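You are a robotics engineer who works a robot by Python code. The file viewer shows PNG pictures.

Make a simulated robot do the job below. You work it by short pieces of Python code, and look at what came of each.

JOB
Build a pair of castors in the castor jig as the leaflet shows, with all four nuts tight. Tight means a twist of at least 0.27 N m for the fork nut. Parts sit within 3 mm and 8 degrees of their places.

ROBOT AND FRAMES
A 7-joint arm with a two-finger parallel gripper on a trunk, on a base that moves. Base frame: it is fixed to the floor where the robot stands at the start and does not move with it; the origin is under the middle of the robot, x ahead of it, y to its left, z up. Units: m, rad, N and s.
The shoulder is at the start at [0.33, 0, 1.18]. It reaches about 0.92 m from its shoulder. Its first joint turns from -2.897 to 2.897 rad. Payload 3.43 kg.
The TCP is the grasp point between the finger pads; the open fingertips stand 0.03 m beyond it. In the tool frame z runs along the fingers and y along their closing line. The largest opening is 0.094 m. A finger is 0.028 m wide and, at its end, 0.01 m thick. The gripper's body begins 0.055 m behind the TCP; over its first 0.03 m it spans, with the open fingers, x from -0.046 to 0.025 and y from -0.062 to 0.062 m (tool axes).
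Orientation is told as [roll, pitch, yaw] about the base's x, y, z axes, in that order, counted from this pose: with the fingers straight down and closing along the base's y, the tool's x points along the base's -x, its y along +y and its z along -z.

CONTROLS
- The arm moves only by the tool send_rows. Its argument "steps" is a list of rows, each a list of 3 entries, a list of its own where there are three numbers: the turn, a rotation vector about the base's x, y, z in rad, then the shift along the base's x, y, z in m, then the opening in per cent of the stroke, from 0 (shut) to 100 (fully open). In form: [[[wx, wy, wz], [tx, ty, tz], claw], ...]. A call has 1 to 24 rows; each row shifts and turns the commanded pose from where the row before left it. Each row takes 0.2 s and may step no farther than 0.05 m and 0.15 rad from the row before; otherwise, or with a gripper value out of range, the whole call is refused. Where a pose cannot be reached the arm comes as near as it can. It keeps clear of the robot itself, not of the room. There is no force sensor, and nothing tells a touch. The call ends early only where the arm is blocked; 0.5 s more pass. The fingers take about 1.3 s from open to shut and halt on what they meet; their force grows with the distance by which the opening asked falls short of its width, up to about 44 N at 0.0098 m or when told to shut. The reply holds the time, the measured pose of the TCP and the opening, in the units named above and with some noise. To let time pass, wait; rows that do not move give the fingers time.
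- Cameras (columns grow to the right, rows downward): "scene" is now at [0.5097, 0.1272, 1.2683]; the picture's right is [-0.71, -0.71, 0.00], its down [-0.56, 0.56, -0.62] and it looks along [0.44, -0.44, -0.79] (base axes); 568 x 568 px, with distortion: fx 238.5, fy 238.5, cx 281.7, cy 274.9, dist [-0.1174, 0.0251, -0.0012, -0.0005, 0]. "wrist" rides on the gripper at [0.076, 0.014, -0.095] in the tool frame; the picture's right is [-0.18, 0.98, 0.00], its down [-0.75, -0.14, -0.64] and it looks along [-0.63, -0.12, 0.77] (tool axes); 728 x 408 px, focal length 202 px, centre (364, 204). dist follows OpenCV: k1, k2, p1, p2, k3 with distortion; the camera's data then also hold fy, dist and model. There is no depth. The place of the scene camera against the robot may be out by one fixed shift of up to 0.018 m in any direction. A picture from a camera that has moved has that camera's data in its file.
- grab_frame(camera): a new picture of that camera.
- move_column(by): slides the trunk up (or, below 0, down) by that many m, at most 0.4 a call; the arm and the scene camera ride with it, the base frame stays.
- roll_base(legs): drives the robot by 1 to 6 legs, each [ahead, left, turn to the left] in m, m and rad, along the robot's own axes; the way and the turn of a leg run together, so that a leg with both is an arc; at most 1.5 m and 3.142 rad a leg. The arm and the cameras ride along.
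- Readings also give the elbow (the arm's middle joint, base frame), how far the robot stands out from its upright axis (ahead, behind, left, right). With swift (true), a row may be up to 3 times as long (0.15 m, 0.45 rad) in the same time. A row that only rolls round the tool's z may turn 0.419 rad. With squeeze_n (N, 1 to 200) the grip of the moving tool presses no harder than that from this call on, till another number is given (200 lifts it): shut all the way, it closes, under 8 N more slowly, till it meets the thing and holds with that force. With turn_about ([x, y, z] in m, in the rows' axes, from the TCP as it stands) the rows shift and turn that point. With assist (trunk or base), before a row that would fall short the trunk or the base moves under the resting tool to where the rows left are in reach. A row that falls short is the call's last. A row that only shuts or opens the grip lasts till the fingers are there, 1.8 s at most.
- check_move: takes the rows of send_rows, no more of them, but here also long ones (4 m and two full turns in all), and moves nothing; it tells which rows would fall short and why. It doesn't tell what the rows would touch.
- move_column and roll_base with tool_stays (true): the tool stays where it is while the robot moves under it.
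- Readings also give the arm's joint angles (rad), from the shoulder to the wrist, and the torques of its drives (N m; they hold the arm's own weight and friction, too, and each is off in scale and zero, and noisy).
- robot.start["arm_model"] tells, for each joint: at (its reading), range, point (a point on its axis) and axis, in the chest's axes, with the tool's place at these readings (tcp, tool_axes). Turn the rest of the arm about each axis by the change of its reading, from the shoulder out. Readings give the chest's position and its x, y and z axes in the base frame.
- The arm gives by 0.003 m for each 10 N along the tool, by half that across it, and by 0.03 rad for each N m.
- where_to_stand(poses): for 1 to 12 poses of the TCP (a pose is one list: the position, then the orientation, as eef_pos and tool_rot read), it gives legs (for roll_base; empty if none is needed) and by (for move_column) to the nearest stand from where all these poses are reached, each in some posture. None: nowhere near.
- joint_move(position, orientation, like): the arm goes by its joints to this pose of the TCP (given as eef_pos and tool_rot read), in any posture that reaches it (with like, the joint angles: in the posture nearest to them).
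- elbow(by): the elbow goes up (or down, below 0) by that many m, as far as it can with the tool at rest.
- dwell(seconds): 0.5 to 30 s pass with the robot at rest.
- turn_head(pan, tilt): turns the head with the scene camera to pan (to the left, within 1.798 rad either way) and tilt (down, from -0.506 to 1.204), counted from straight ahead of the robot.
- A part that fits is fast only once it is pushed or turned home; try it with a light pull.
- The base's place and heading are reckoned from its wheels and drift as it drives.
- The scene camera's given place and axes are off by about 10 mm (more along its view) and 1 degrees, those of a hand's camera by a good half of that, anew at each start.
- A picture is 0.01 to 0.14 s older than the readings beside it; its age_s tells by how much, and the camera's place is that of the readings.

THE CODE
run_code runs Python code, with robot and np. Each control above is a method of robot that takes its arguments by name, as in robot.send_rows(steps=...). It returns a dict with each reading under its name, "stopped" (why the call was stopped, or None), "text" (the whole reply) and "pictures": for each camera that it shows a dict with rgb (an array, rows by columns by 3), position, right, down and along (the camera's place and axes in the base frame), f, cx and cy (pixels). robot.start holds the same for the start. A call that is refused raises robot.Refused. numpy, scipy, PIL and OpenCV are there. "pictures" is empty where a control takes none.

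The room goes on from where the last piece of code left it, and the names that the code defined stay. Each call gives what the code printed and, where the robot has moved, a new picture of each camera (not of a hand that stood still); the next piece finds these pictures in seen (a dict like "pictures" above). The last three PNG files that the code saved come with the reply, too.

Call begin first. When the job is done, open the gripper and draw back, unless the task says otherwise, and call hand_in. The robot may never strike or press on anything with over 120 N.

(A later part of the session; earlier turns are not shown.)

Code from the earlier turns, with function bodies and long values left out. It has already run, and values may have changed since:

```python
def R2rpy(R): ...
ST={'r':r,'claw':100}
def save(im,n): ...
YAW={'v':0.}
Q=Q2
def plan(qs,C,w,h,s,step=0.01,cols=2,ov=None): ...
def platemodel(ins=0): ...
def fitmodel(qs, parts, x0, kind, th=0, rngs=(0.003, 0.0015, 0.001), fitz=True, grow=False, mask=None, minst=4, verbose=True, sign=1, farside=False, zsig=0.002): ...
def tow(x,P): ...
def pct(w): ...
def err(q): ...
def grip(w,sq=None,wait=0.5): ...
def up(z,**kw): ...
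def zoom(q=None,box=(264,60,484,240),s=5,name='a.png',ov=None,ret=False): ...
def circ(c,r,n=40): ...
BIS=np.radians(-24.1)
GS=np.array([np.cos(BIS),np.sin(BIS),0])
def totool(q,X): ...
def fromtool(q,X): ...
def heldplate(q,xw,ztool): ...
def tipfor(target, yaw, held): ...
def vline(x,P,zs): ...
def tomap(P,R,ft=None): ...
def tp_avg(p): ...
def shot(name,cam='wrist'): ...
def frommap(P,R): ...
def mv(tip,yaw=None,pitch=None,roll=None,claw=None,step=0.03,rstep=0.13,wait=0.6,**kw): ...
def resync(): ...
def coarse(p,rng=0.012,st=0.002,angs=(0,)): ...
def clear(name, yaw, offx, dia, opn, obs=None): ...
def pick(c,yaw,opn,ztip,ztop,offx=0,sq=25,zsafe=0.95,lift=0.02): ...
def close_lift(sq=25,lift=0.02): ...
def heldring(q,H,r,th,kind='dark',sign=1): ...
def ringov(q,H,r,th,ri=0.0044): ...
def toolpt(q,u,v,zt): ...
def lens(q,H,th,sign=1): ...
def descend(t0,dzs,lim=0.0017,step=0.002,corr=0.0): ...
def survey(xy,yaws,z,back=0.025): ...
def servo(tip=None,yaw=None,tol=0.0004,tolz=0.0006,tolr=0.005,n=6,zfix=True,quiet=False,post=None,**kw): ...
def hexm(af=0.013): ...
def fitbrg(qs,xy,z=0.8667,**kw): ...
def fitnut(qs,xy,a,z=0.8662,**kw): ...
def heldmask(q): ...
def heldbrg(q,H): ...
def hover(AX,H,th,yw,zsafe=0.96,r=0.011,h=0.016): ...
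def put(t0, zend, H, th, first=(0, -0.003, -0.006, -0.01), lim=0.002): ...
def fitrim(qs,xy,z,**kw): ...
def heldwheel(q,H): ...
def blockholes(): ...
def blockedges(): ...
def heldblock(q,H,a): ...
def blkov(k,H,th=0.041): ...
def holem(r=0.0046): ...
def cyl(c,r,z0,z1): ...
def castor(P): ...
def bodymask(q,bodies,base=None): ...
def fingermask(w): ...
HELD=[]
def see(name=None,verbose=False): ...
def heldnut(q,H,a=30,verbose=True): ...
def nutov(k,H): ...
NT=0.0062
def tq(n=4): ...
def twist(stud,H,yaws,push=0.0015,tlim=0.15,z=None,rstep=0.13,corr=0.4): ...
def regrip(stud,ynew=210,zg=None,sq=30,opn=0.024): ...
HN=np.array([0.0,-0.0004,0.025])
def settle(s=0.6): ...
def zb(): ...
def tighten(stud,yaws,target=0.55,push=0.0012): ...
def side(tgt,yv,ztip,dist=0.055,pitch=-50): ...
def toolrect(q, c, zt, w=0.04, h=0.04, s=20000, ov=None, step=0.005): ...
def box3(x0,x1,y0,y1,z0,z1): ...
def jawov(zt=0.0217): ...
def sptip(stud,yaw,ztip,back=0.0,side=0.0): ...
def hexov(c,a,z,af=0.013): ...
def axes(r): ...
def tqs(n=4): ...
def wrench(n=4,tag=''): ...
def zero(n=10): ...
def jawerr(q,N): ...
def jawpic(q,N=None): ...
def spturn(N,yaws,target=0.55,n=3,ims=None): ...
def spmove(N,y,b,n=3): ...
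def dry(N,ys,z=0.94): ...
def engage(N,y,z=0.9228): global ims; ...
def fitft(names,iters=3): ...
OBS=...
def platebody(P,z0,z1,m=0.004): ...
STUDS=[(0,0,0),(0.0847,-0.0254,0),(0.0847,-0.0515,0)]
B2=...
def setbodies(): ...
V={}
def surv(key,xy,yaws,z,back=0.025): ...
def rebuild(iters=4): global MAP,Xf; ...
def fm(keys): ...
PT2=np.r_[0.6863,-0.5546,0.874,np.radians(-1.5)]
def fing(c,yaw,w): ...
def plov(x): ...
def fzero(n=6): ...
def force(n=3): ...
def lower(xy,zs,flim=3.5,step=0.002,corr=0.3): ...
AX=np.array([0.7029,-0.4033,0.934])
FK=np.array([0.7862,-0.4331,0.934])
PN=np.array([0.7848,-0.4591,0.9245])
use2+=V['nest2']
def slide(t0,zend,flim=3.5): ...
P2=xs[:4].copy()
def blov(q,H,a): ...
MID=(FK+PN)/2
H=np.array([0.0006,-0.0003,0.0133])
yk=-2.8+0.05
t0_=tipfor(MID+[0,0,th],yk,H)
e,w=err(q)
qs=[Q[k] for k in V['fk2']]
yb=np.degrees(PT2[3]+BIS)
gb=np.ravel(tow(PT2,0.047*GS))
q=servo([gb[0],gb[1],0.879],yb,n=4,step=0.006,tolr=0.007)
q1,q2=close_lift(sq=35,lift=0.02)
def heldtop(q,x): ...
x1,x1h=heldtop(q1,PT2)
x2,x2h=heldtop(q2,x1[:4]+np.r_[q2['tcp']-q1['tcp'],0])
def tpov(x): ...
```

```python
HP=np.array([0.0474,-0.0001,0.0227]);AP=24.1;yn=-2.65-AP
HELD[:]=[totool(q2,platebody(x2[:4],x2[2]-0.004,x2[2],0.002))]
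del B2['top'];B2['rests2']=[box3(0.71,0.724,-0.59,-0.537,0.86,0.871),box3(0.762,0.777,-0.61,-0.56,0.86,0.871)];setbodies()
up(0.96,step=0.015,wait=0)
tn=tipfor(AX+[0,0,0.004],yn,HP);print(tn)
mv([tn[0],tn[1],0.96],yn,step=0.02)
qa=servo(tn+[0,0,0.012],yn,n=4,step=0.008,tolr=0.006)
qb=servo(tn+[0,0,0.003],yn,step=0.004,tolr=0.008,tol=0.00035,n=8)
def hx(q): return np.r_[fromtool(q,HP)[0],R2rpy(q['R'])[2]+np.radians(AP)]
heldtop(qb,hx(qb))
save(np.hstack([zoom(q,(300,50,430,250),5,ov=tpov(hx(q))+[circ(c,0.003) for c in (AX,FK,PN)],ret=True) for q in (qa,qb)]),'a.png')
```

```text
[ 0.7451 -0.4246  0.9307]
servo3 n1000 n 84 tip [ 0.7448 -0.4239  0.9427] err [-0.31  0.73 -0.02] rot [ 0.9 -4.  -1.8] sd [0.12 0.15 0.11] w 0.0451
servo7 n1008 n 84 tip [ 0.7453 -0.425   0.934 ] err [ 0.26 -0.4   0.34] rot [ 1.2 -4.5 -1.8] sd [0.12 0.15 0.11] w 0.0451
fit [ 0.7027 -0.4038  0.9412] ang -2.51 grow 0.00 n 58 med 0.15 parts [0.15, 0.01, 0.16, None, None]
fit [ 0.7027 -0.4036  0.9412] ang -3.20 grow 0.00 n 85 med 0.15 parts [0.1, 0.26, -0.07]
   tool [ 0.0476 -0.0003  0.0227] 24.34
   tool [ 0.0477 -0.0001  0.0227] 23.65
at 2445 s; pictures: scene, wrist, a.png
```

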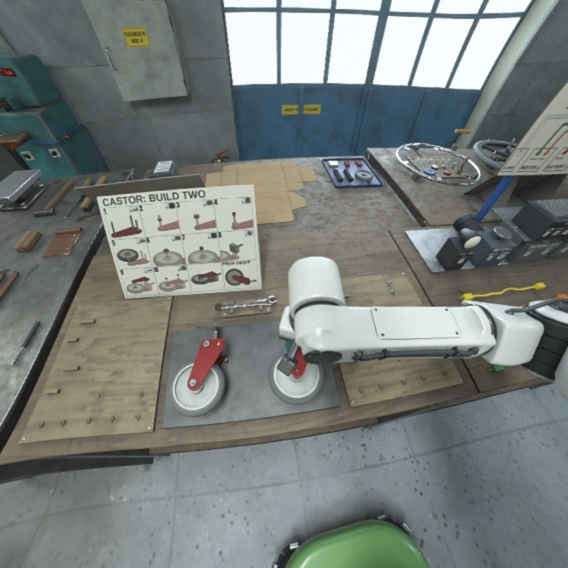

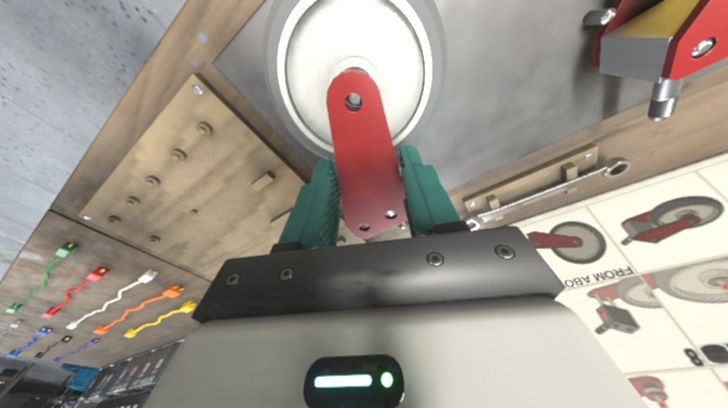

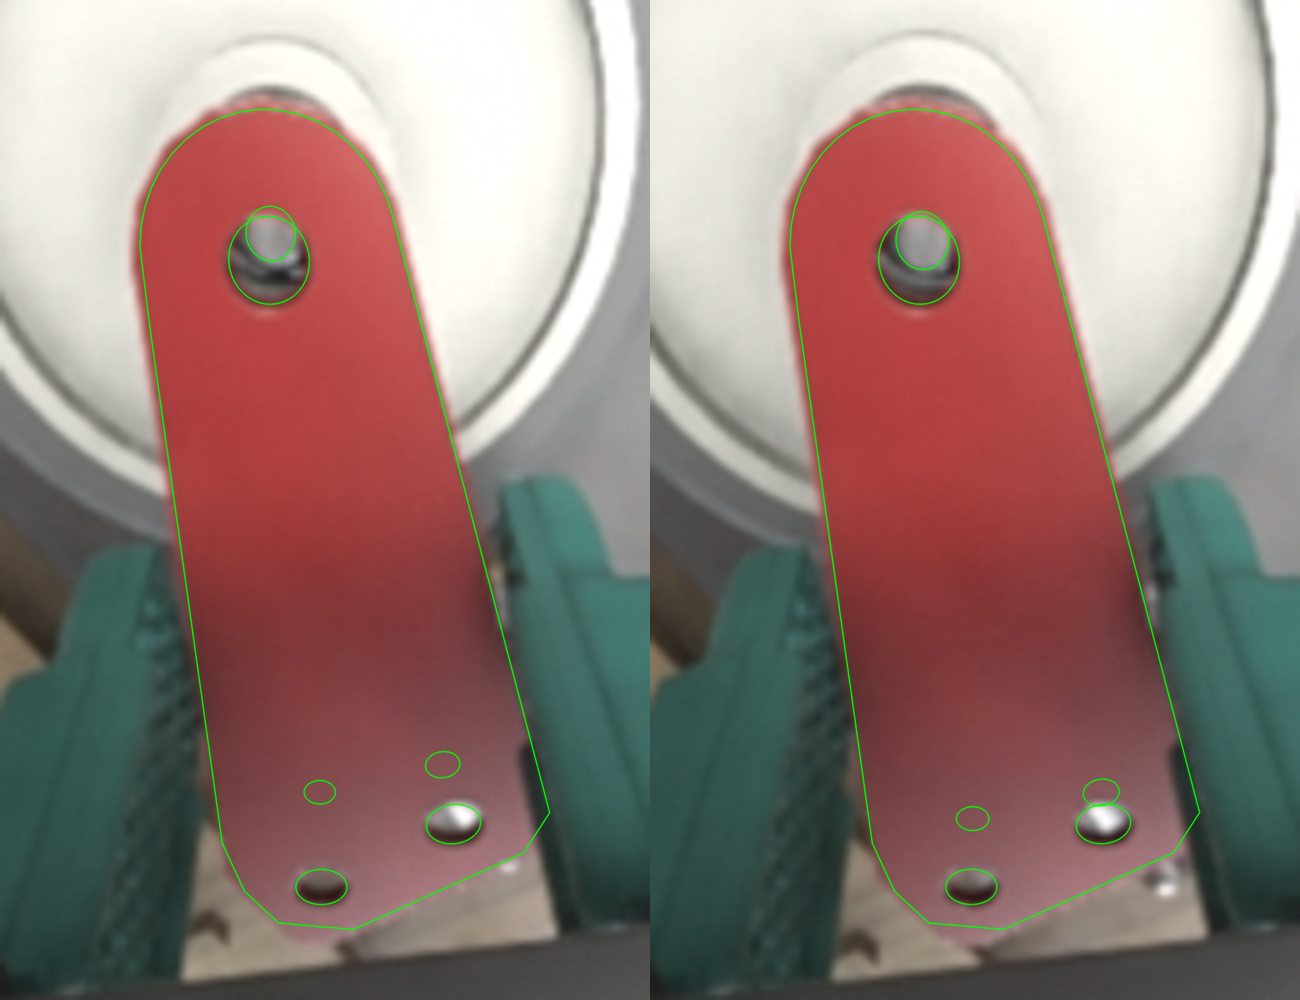

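```python
fzero(5);zs=[0.931,0.9295,0.928,0.9265,0.925,0.923,0.921]
o=lower(tn,zs,corr=0.4,flim=2.8)
ims=[zoom(o[-1],(300,50,430,250),5,ov=tpov(hx(o[-1]))+[circ(c,0.003) for c in (AX,FK,PN)],ret=True)]
if len(o)==len(zs):
    o=lower(tn,[0.919,0.9175,0.916,0.915,0.914,0.913],corr=0.3,flim=4)
    ims.append(zoom(o[-1],(300,50,430,250),5,ov=tpov(hx(o[-1]))+[circ(c,0.003) for c in (AX,FK,PN)],ret=True))
save(np.hstack(ims),'a.png')
```

```text
z 0.9310 tip 0.9312 err [-0.1  0.8  0.2] rot [ 1.  -3.8 -1.7] F [ 0.5  0.3 -1.8] n 82
z 0.9295 tip 0.9296 err [0.8 0.4 0.1] rot [ 1.3 -3.4 -2. ] F [ 0.2  0.4 -1.2] n 83
z 0.9280 tip 0.9280 err [-0.1  0.7  0. ] rot [ 0.8 -3.8 -1.8] F [-0.2  0.4  0.1] n 82
z 0.9265 tip 0.9265 err [-0.1 -0.3 -0. ] rot [ 1.1 -3.6 -1.9] F [-0.3  0.1 -0.2] n 81
z 0.9250 tip 0.9248 err [ 0.1 -0.2 -0.2] rot [ 0.8 -4.1 -2. ] F [ 0.3  0.2 -0.6] n 83
z 0.9230 tip 0.9231 err [ 0.5 -0.3  0.1] rot [ 0.8 -3.7 -2.1] F [ 0.1  0.4 -1.1] n 82
z 0.9210 tip 0.9211 err [-0.1 -0.1  0.1] rot [ 1.1 -4.2 -1.8] F [ 0.1  0.2 -1.4] n 81
z 0.9190 tip 0.9193 err [ 0.3 -0.2  0.3] rot [ 0.9 -4.  -2.1] F [-0.2  0.2  0.1] n 82
z 0.9175 tip 0.9178 err [ 0.5 -0.2  0.3] rot [ 1.  -2.9 -2. ] F [-0.3  0.  -0.5] n 81
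z 0.9160 tip 0.9163 err [-0.4 -0.   0.3] rot [ 1.  -4.2 -1.6] F [-0.1  0.3  0.1] n 80
z 0.9150 tip 0.9156 err [-0.  -0.2  0.6] rot [ 1.7 -4.8 -1.5] F [-0.1  0.2 -2.7] n 79
z 0.9140 tip 0.9153 err [-0.3  0.2  1.3] rot [ 0.5 -8.7 -2.5] F [-1.3  0.2 -3.8] n 80
z 0.9130 tip 0.9152 err [-0.3  0.3  2.2] rot [ 0.6 -9.4 -2.7] F [-1.   0.4 -7.6] n 81
CONTACT
at 2468 s; pictures: scene, wrist, a.png
```

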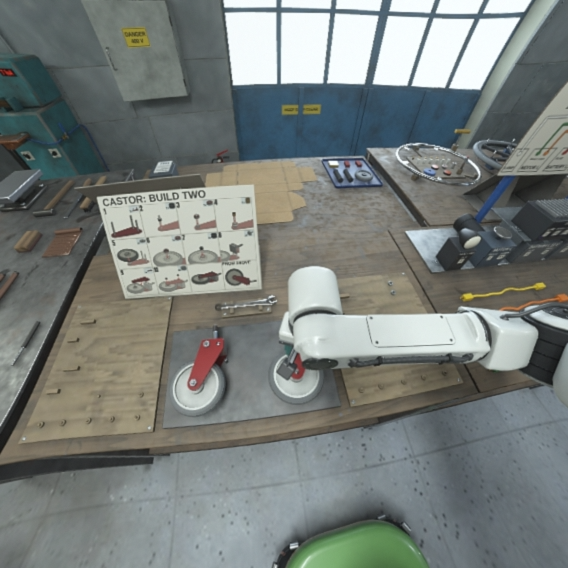

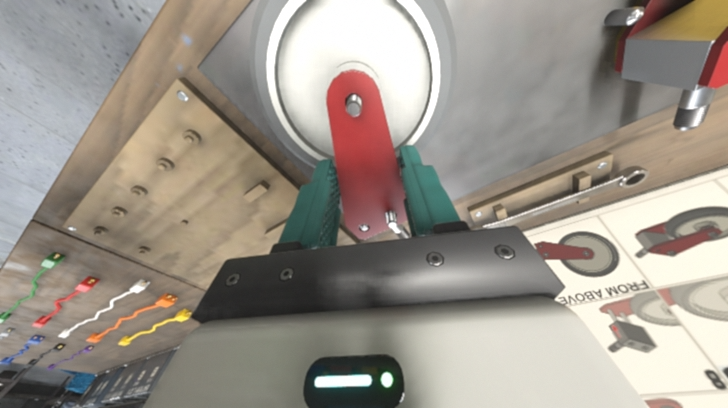

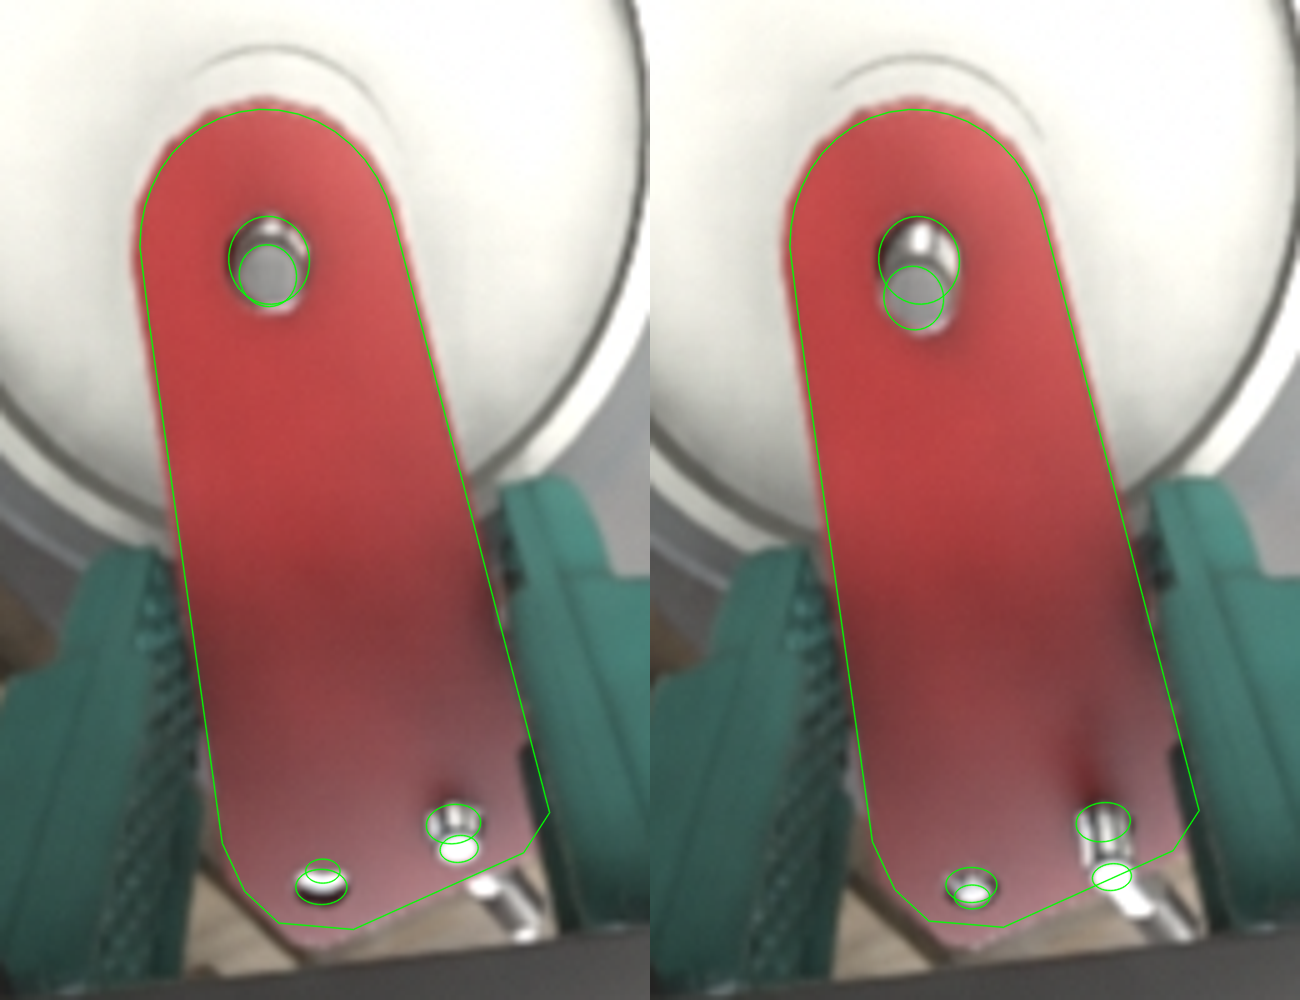

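```python
mv([tn[0],tn[1],0.9148],step=0.001);grip(0.060);HELD[:]=[]
B2['nest']=castor(P2);setbodies()
up(0.957,step=0.01,wait=0)
V['tp']=[q['name'] for q in survey((0.745,-0.42),[-30,40,110,170,215],0.957,back=0.02)]
xt2=fitmodel(fm(['tp']),platemodel(-0.0003),np.r_[AX[:2],0.9225,np.radians(-2.65)],'red',th=0.004,grow=True)
qs=[Q[k] for k in V['tp']]
save(np.vstack([plan(qs,c,0.02,0.016,14000,0.005,cols=5,ov=[circ(c,0.003)]) for c in (AX,FK,PN)]),'b.png')
qs=[Q[k] for k in V['nuts']]
save(np.vstack([plan(qs,[*OBS[n][:2],0.8662],0.024,0.024,14000,0.005,cols=4) for n in ('n1','n2')]),'a.png')
```

```text
grip 0.0605
 n1022 n 84 tip [ 0.7618 -0.43    0.9563] err [-0.54  0.02 -0.66] rot [4.  2.8 6.3] sd [0.13 0.16 0.12] w 0.0605
 n1023 n 69 tip [ 0.7595 -0.4061  0.9567] err [-0.84  1.07 -0.3 ] rot [-1.6 -0.3  1.6] sd [0.12 0.16 0.13] w 0.0605
 n1024 n 61 tip [ 0.7376 -0.4012  0.9575] err [-0.56  0.02  0.51] rot [-1.5 -1.4 -0.4] sd [0.13 0.18 0.18] w 0.0605
 n1025 n 56 tip [ 0.7248 -0.4163  0.9575] err [-0.52  0.23  0.47] rot [ 1.2 -0.9  0. ] sd [0.14 0.21 0.12] w 0.0605
 n1026 n 28 tip [ 0.7288 -0.4307  0.9561] err [ 0.13  0.76 -0.94] rot [-2.  -0.3  4.1] sd [0.16 0.23 0.2 ] w 0.0605
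fit [ 0.7028 -0.404   0.9228] ang -2.90 grow 0.08 n 545 med 0.20 parts [-0.09, 0.31, 0.01, -0.19, 0.1]
at 2486 s; pictures: scene, wrist, b.png, a.png
```

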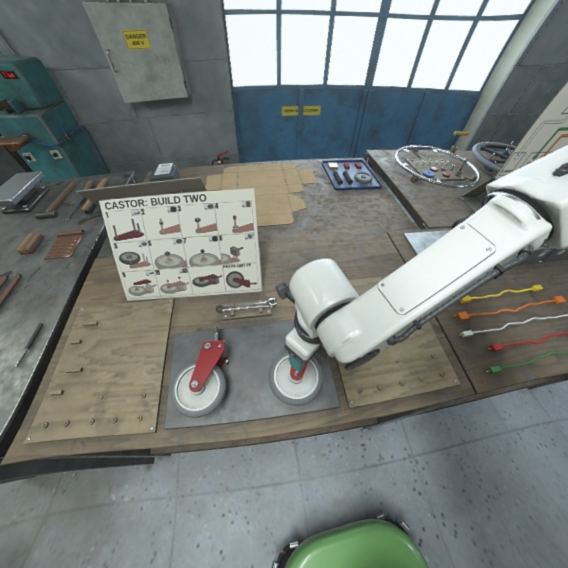

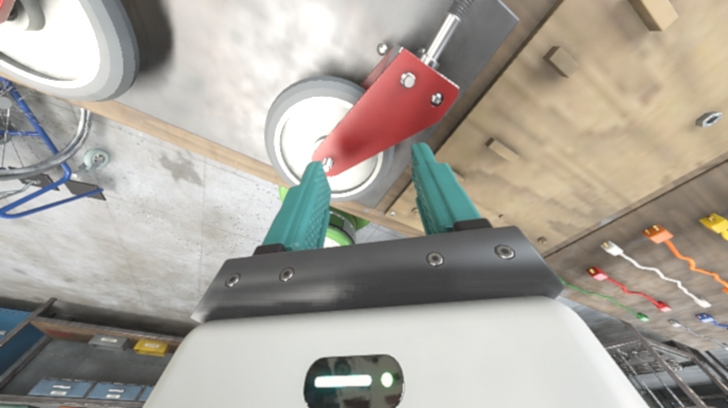

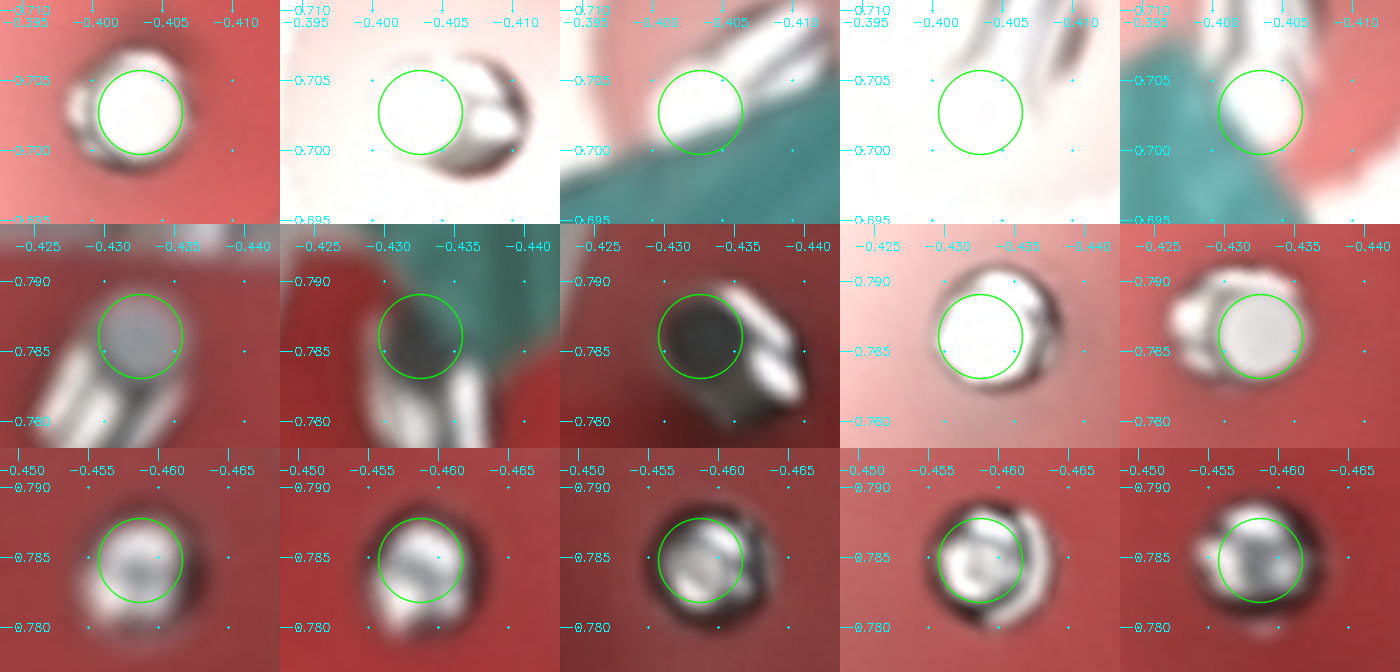

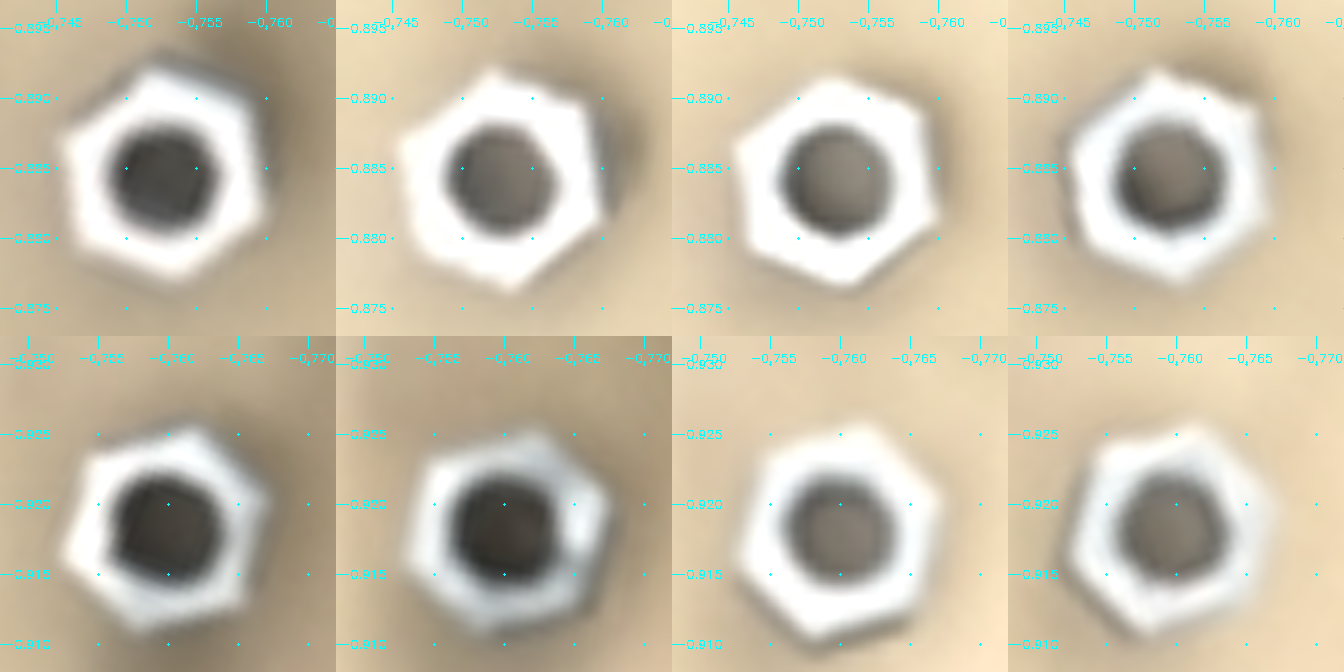

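```python
xn1=fitnut(fm(['nuts']),(0.8842,-0.7526),-22);xn2=fitnut(fm(['nuts']),(0.9181,-0.7598),15)
y1=np.degrees(xn1[3])+30;print(y1)
mv([xn1[0],xn1[1],0.96],y1,claw=pct(0.025),wait=0)
q0=pick(xn1[:2],y1,0.025,0.8613,0.8662)
q1,q2=close_lift(30)
H=totool(q1,[*xn1[:2],0.8662])[0];print(H)
def nutov(q,H): 
    c=fromtool(q,H)[0];a=np.degrees(R2rpy(q['R'])[2])+30;return [hexov(c,a,c[2]),hexov(c,a,c[2]-NT),circ(c,0.004)]
save(np.hstack([zoom(k,(335,130,405,200),10,ov=nutov(k,np.r_[H[0],-0.0003,H[2]]),ret=True) for k in (q1,q2)]),'a.png')
```

```text
fit [ 0.8842 -0.7527  0.8656] ang -21.24 grow 0.13 n 336 med 0.10 parts [-0.19, 0.1, 0.11, -0.09, 0.1, 0.21, -0.09]
fit [ 0.9182 -0.7599  0.8656] ang 14.67 grow 0.16 n 336 med 0.10 parts [-0.05, 0.11, -0.05, 0.0, 0.11, -0.0, -0.0]
8.75522331752736
servo1 n1028 n 50 tip [ 0.8841 -0.7522  0.886 ] err [-0.13  0.51 -0.16] rot [2.7 2.  1. ] sd [0.1  0.16 0.18] w 0.0251
servo3 n1032 n 28 tip [ 0.8852 -0.7524  0.8705] err [1.01 0.35 0.33] rot [2.9 2.1 0.5] sd [0.11 0.18 0.19] w 0.0251
servo1 n1034 n 19 tip [ 0.8843 -0.7527  0.8617] err [0.08 0.07 0.4 ] rot [3.2 1.1 1.3] sd [0.12 0.2  0.26] w 0.0251
grip 0.0121
shut n1035 n 21 tip [ 0.8843 -0.753   0.8616] err [ 0.1  -0.3   0.32] rot [3.3 2.2 1.1] sd [0.11 0.19 0.24] w 0.0121
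lifted n1036 n 42 tip [ 0.8846 -0.7532  0.8818] err [ 0.37 -0.52  0.47] rot [2.6 1.3 0.9] sd [0.1  0.15 0.18] w 0.0121
[0.0001 0.0003 0.0254]
at 2508 s; pictures: scene, wrist, a.png
```

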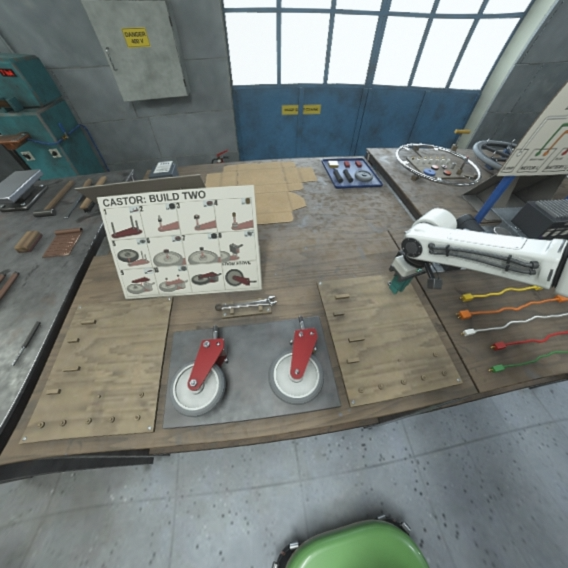

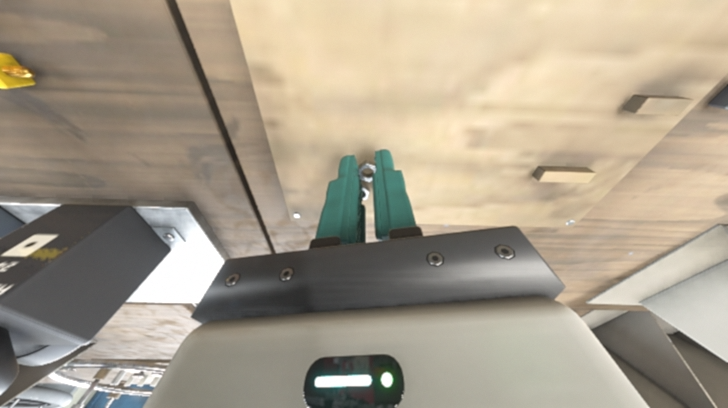

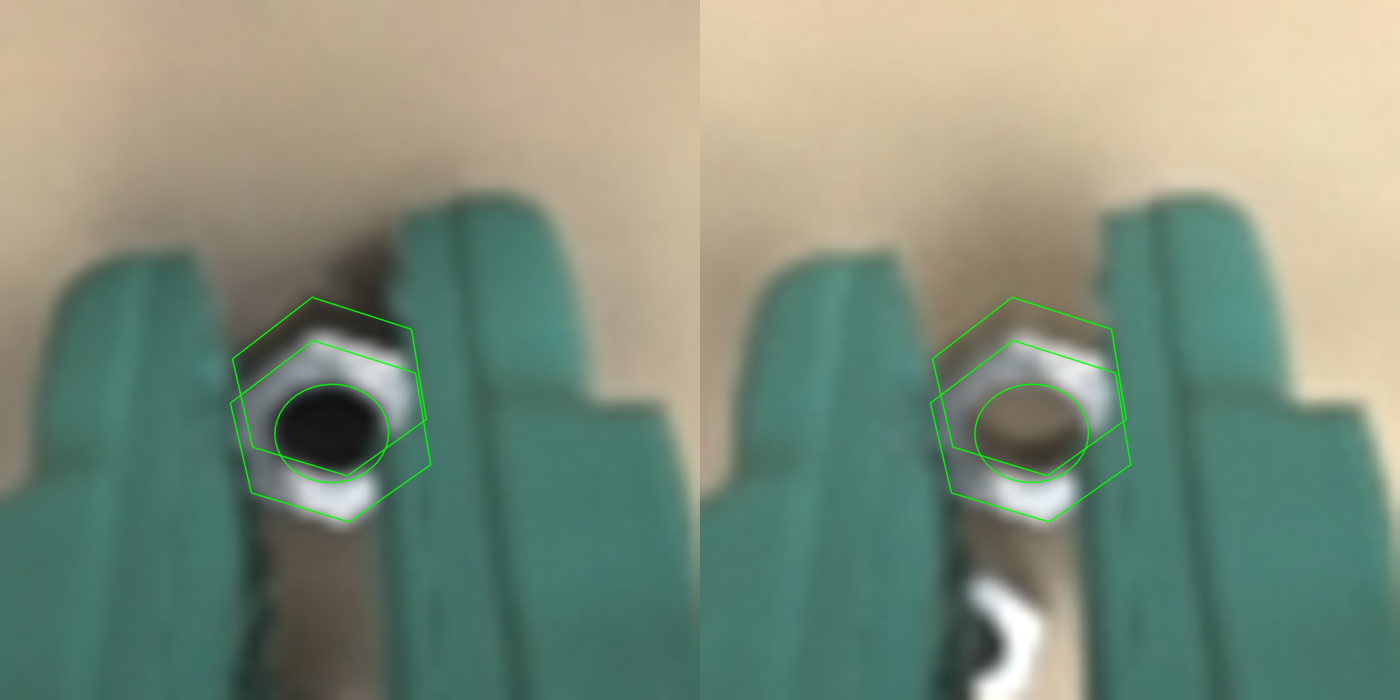

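```python
use2+=V['tp']+V['fk']+V['fk2']+V['w3']+V['nest3'];rebuild(3)
for k in V['tp']: print(Q[k]['tip'])
xt2=fitmodel(fm(['tp']),platemodel(-0.0003),np.r_[AX[:2],0.9225,np.radians(-2.65)],'red',th=0.004,grow=True)
H=np.array([0.0002,-0.0004,0.0254]);th=NT
up(0.96,step=0.02,wait=0);mv([0.76,-0.5,0.96],100,wait=0)
t0_=hover(AX,H,th,205,r=0.0075)
print(t0_,ST['r']['joint angles'])
```

```text
0 good 721 [227 367 127] err 0.00017 c [-2.49 -2.93 -0.78 -1.08 -2.28 -3.14  0.43] z [np.float64(0.8599), np.float64(0.8499), np.float64(0.8618)] [0.42 0.44 0.39 0.4  0.48 0.52]
1 good 721 [227 367 127] err 0.00017 c [-2.49 -2.93 -0.78 -1.08 -2.28 -3.14  0.43] z [np.float64(0.8599), np.float64(0.8499), np.float64(0.8618)] [0.42 0.44 0.39 0.4  0.48 0.53]
2 good 721 [227 367 127] err 0.00017 c [-2.49 -2.93 -0.78 -1.08 -2.28 -3.14  0.43] z [np.float64(0.8599), np.float64(0.8499), np.float64(0.8618)] [0.42 0.44 0.39 0.41 0.48 0.54]
[-0.   -0.    0.   -0.04  0.01 -0.02]
[ 0.7618 -0.4299  0.9563]
[ 0.7595 -0.4061  0.9568]
[ 0.7376 -0.4011  0.9576]
[ 0.7248 -0.4162  0.9574]
[ 0.7287 -0.4307  0.956 ]
fit [ 0.7028 -0.4039  0.9228] ang -2.85 grow 0.07 n 545 med 0.19 parts [-0.0, 0.29, 0.01, -0.11, 0.09]
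servo3 n1040 n 80 tip [ 0.7029 -0.4032  0.9519] err [0.2  0.6  0.34] rot [-0.2 -0.  -1.3] sd [0.16 0.18 0.17] w 0.0121
servo5 n1046 n 79 tip [ 0.7017 -0.4039  0.9386] err [-0.99 -0.08  0.02] rot [-0.5 -0.1 -1.3] sd [0.15 0.17 0.16] w 0.0121
[ 0.7027 -0.4038  0.9356] [0.555, 1.574, -2.309, 2.258, 1.049, -1.023, -1.724]
at 2528 s; pictures: scene, wrist, a.png
```

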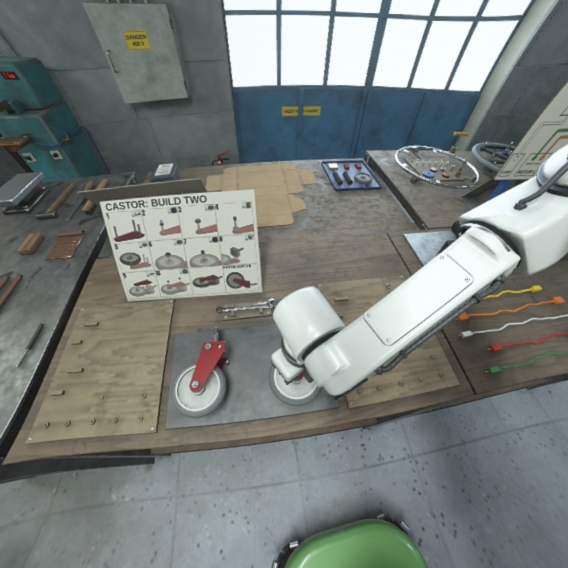

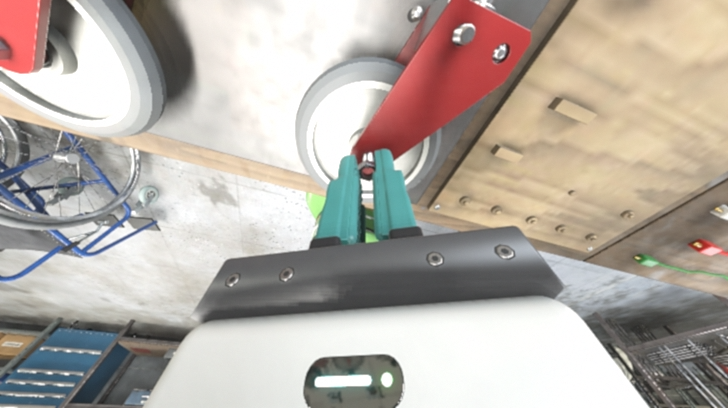

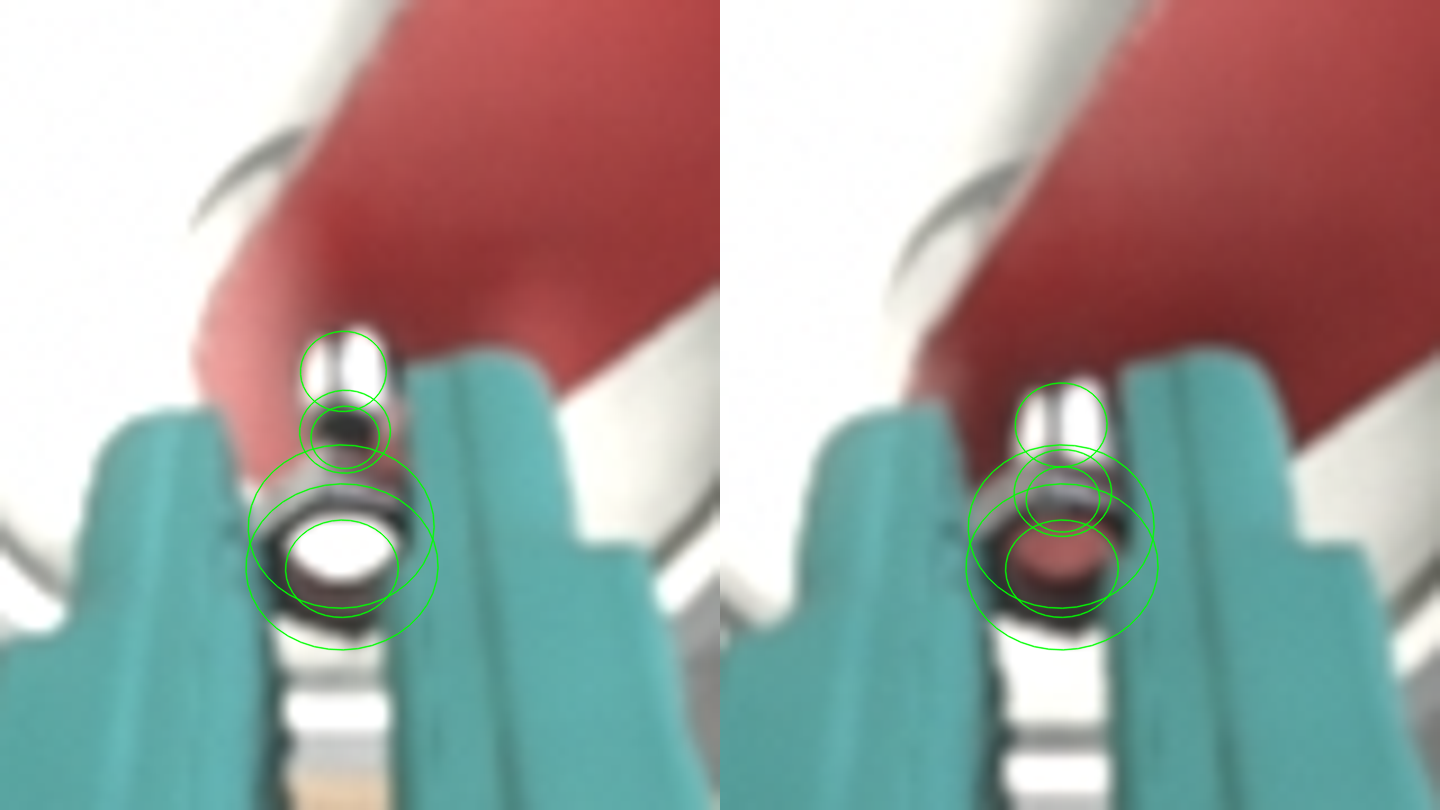

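```python
t0_=hover(AX,H,th,250,zsafe=0.95,r=0.0075)
print(t0_,ST['r']['joint angles'])
```

```text
servo3 n1050 n 48 tip [ 0.7035 -0.4036  0.9519] err [0.46 0.11 0.27] rot [-0.8 -3.1  1. ] sd [0.16 0.23 0.2 ] w 0.0121
servo2 n1053 n 39 tip [ 0.703  -0.4035  0.9387] err [-0.    0.21  0.15] rot [-0.2 -2.6  1.2] sd [0.17 0.25 0.2 ] w 0.0121
[ 0.703  -0.4037  0.9356] [0.497, 1.674, -2.356, 2.278, 1.073, -0.927, -2.457]
at 2538 s; pictures: scene, wrist, a.png
```

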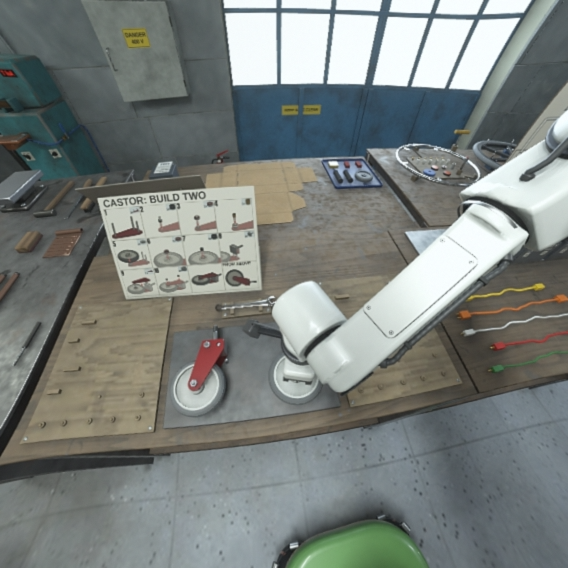

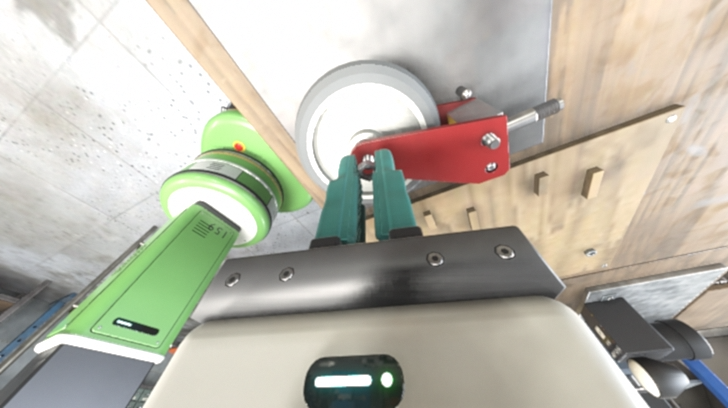

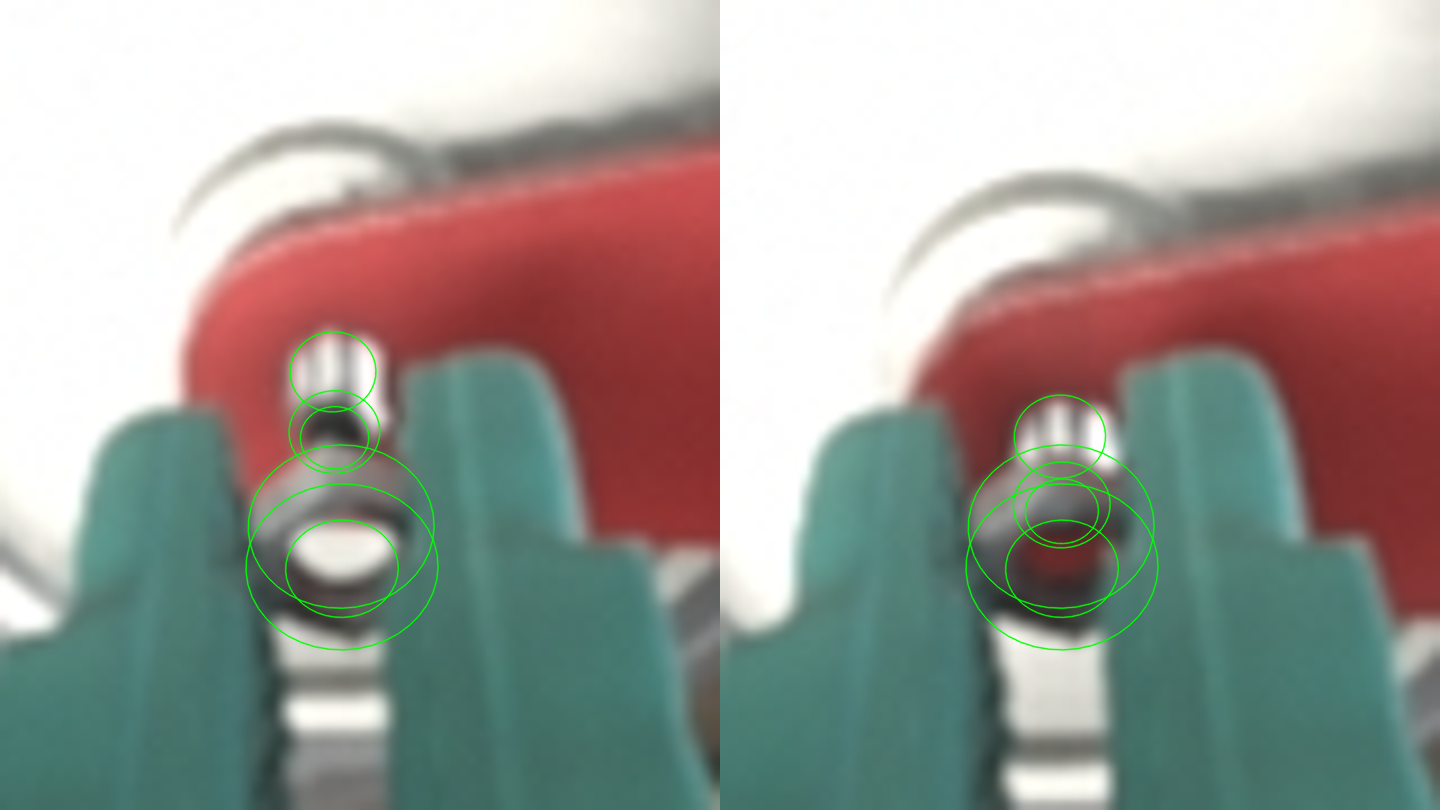

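```python
fzero(5)
o=lower(t0_+[0.0002,0,0],[0.936,0.9345,0.933,0.9318,0.9308,0.9298,0.929],corr=0.3,flim=3,step=0.0015)
save(zoom(o[-1],(335,130,405,200),10,ov=nutov(o[-1],H)+[circ(AX,0.003)],ret=True),'a.png')
```

```text
z 0.9360 tip 0.9366 err [0.1 0.4 0.6] rot [-0.6 -3.1  0.9] F [-0.3 -0.  -0.7] n 41
z 0.9345 tip 0.9348 err [-0.5 -0.4  0.3] rot [-1.  -2.6  0.7] F [ 0.1  0.2 -1.6] n 37
z 0.9330 tip 0.9335 err [-0.4 -0.4  0.5] rot [-0.5 -2.9  0.9] F [-0.6 -0.   0.5] n 38
z 0.9318 tip 0.9330 err [-0.8 -0.1  1.2] rot [-0.5 -2.7  0.8] F [-1.  -0.3  0.6] n 37
z 0.9308 tip 0.9308 err [-0.1 -0.6  0. ] rot [-0.1 -3.4  1.2] F [-2.  -0.1  1.9] n 37
z 0.9298 tip 0.9309 err [-0.1 -0.3  1.1] rot [-0.  -1.6  1.2] F [-0.2  0.1 -1.4] n 35
z 0.9290 tip 0.9310 err [-0.1 -0.2  2. ] rot [-0.6 -3.7  0.1] F [-1.8  0.5 -3.9] n 35
CONTACT
at 2551 s; pictures: scene, wrist, a.png
```

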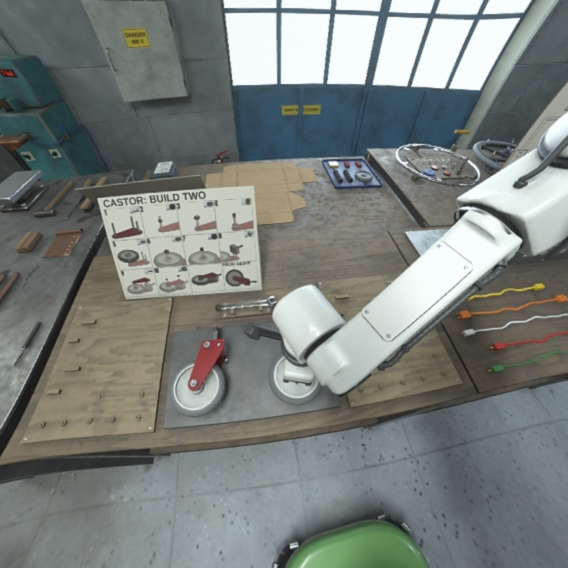

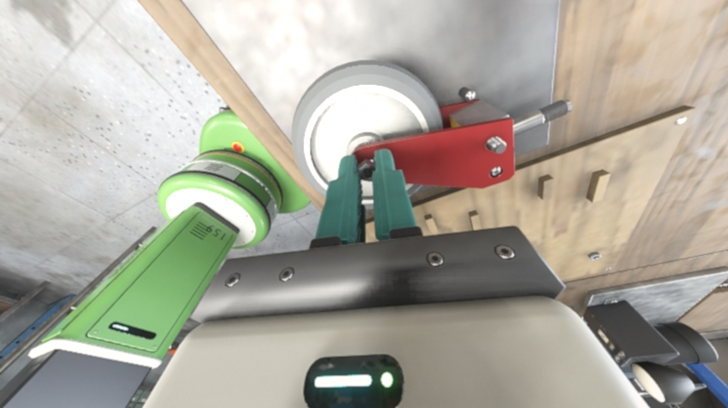

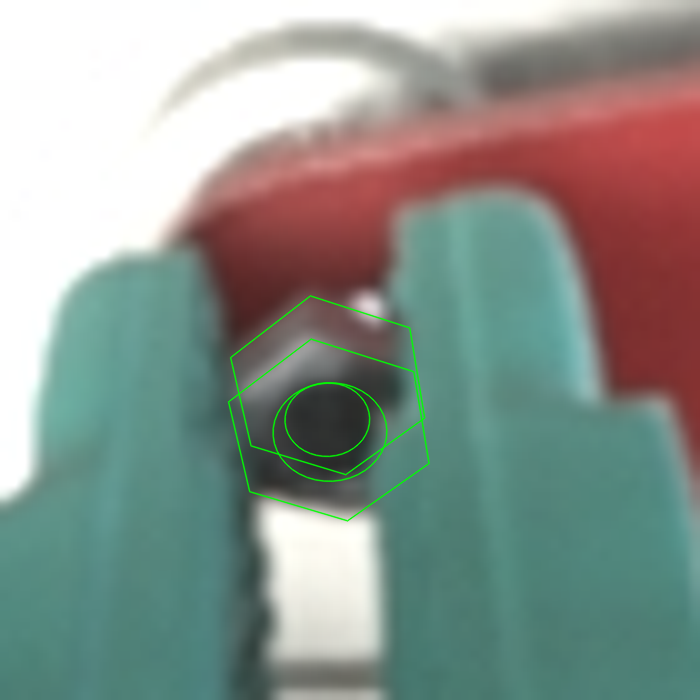

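```python
ZB0=0.9294;DEG=0
ok=twist(AX,H,[220,190,130,70,10,-50]);DEG=250-YAW['v'];print(ok,DEG,zb(),ST['r']['elbow'])
q=ST['q'];save(zoom(q,(335,130,405,200),10,ov=nutov(q,H)+[circ(AX,0.003)],ret=True),'a.png')
```

```text
yaw 220 z 0.9309 err [-0.2  0.1  1.5] rot [-5.1 -2.8 -1.3] T 0.08 w 0.0121 n 62 q7 -1.991
yaw 190 z 0.9307 err [-0.   0.1  1.3] rot [-1.   4.7 -1.7] T -0.02 w 0.0121 n 59 q7 -1.536
yaw 130 z 0.9308 err [-0.   0.1  1.6] rot [ 3.2  2.5 -9. ] T -0.02 w 0.0121 n 46 q7 -0.593
yaw 70 z 0.9303 err [0.2 0.3 0.9] rot [ 2.4 -2.8 -7.1] T -0.03 w 0.0121 n 60 q7 0.325
yaw 10 z 0.9301 err [0.2 0.  1.4] rot [ 2.6 -3.6 -6.4] T 0.03 w 0.0121 n 146 q7 1.241
yaw -50 z 0.9295 err [ 0.1 -0.   0.9] rot [ 0.3 -3.1 -5.8] T 0.07 w 0.0121 n 49 q7 2.281
True 300.0 0.9283583333333333 [0.5562, -0.7033, 1.1255]
at 2565 s; pictures: scene, wrist, a.png
```

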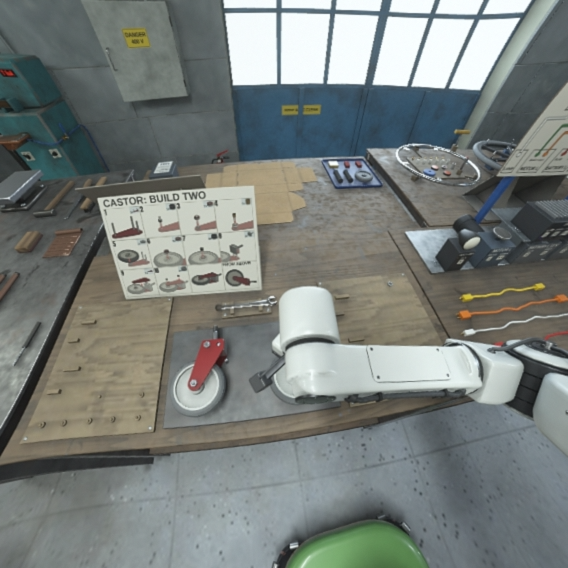

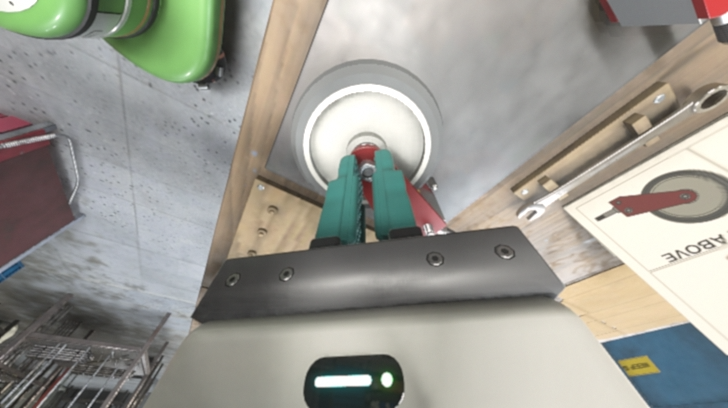

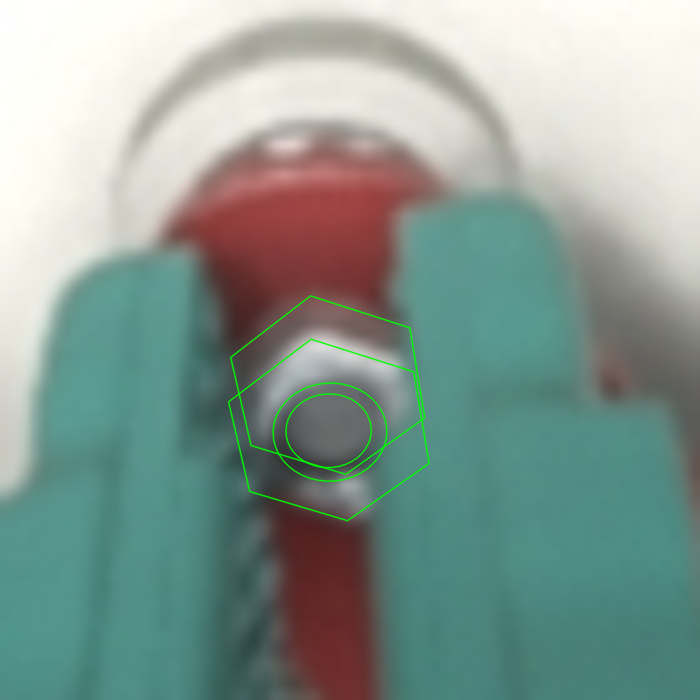

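```python
def stroke(stud,yaws=(190,130,70,10,-50),y0=250):
    global DEG
    q,w=regrip(stud,y0,zg=zb()+0.0018)
    if not 0.0115<w<0.0128: print('ODD WIDTH');return False
    ok=twist(stud,HN,list(yaws),push=0.001);DEG+=y0-YAW['v'];print('DEG',DEG,'zb %.4f'%zb());return ok
for i in range(3):
    if not stroke(AX): break
q=ST['q'];save(zoom(q,(335,130,405,200),10,ov=nutov(q,HN)+[circ(AX,0.003)],ret=True),'a.png')
```

```text
servo1 n1068 n 36 tip [ 0.7028 -0.4036  0.9305] err [-0.25 -0.05  0.29] rot [-2.3  2.4 -0.4] sd [0.19 0.27 0.21] w 0.024
grip 0.012
shut n1069 n 36 tip [ 0.7033 -0.4036  0.9308] err [ 0.2  -0.08  0.61] rot [-2.8  0.9 -0.5] sd [0.18 0.27 0.2 ] w 0.012
yaw 190 z 0.9307 err [0.2 1.1 0.9] rot [-1.6 -1.2  2.8] T -0.04 w 0.012 n 60 q7 -1.559
yaw 130 z 0.9308 err [0.2 0.7 1.1] rot [ 1.5 -6.  -3.4] T 0.03 w 0.012 n 41 q7 -0.62
yaw 70 z 0.9302 err [0.3 0.9 0.5] rot [-3.5 -5.9 -6.6] T -0.02 w 0.012 n 61 q7 0.291
yaw 10 z 0.9302 err [0.  0.4 1. ] rot [ 3.4 -2.9 -6.5] T 0.09 w 0.012 n 145 q7 1.241
yaw -50 z 0.9298 err [0.1 0.8 0.5] rot [-1.8 -2.8 -7.1] T 0.02 w 0.012 n 50 q7 2.302
DEG 600.0 zb 0.9273
servo4 n1079 n 35 tip [ 0.7029 -0.4037  0.9286] err [-0.2  -0.11 -0.5 ] rot [-0.7  0.5 -5. ] sd [0.19 0.27 0.2 ] w 0.0241
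grip 0.0122
shut n1080 n 34 tip [ 0.7034 -0.4037  0.9289] err [ 0.35 -0.14 -0.22] rot [-0.1  1.  -5.5] sd [0.19 0.27 0.2 ] w 0.0122
yaw 190 z 0.9290 err [-0.6  0.8  1.1] rot [-0.6  1.2 -4.2] T 0.04 w 0.0122 n 58 q7 -1.52
yaw 130 z 0.9286 err [0.2 1.  0.6] rot [3.  3.2 1.1] T -0.09 w 0.0122 n 43 q7 -0.565
yaw 70 z 0.9285 err [0.5 0.8 0.8] rot [ 2.  -3.9 -0.5] T 0.07 w 0.0122 n 60 q7 0.387
yaw 10 z 0.9283 err [0.8 0.2 0.8] rot [-3.1 -3.7 -2.9] T 0.05 w 0.0122 n 148 q7 1.33
yaw -50 z 0.9278 err [ 0.5 -0.3  0.5] rot [-3.1  3.1 -4.6] T 0.05 w 0.0122 n 50 q7 2.382
DEG 900.0 zb 0.9263
servo2 n1088 n 34 tip [ 0.7029 -0.4032  0.9282] err [-0.14  0.37  0.14] rot [1.6 0.2 1.1] sd [0.19 0.27 0.21] w 0.024
grip 0.0121
shut n1089 n 34 tip [ 0.7028 -0.4041  0.9282] err [-0.26 -0.57  0.12] rot [0.3 1.  1. ] sd [0.19 0.27 0.21] w 0.0121
yaw 190 z 0.9280 err [-0.5  0.4  0.8] rot [ 2.9  3.3 -4.3] T -0.04 w 0.0121 n 60 q7 -1.51
yaw 130 z 0.9281 err [-0.1  1.1  1.1] rot [ 2.1 -0.1 -0. ] T -0.05 w 0.0121 n 45 q7 -0.552
yaw 70 z 0.9279 err [0.8 0.5 0.8] rot [ 0.2 -1.2 -9.3] T -0.04 w 0.0121 n 62 q7 0.417
yaw 10 z 0.9278 err [ 0.8 -0.4  0.9] rot [ 2.  -4.4 -3.7] T 0.02 w 0.0121 n 145 q7 1.344
yaw -50 z 0.9271 err [ 0.9 -0.6  0.3] rot [-7.5  1.  -6.3] T 0.01 w 0.0121 n 48 q7 2.368
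DEG 1200.0 zb 0.9252
at 2656 s; pictures: scene, wrist, a.png
```

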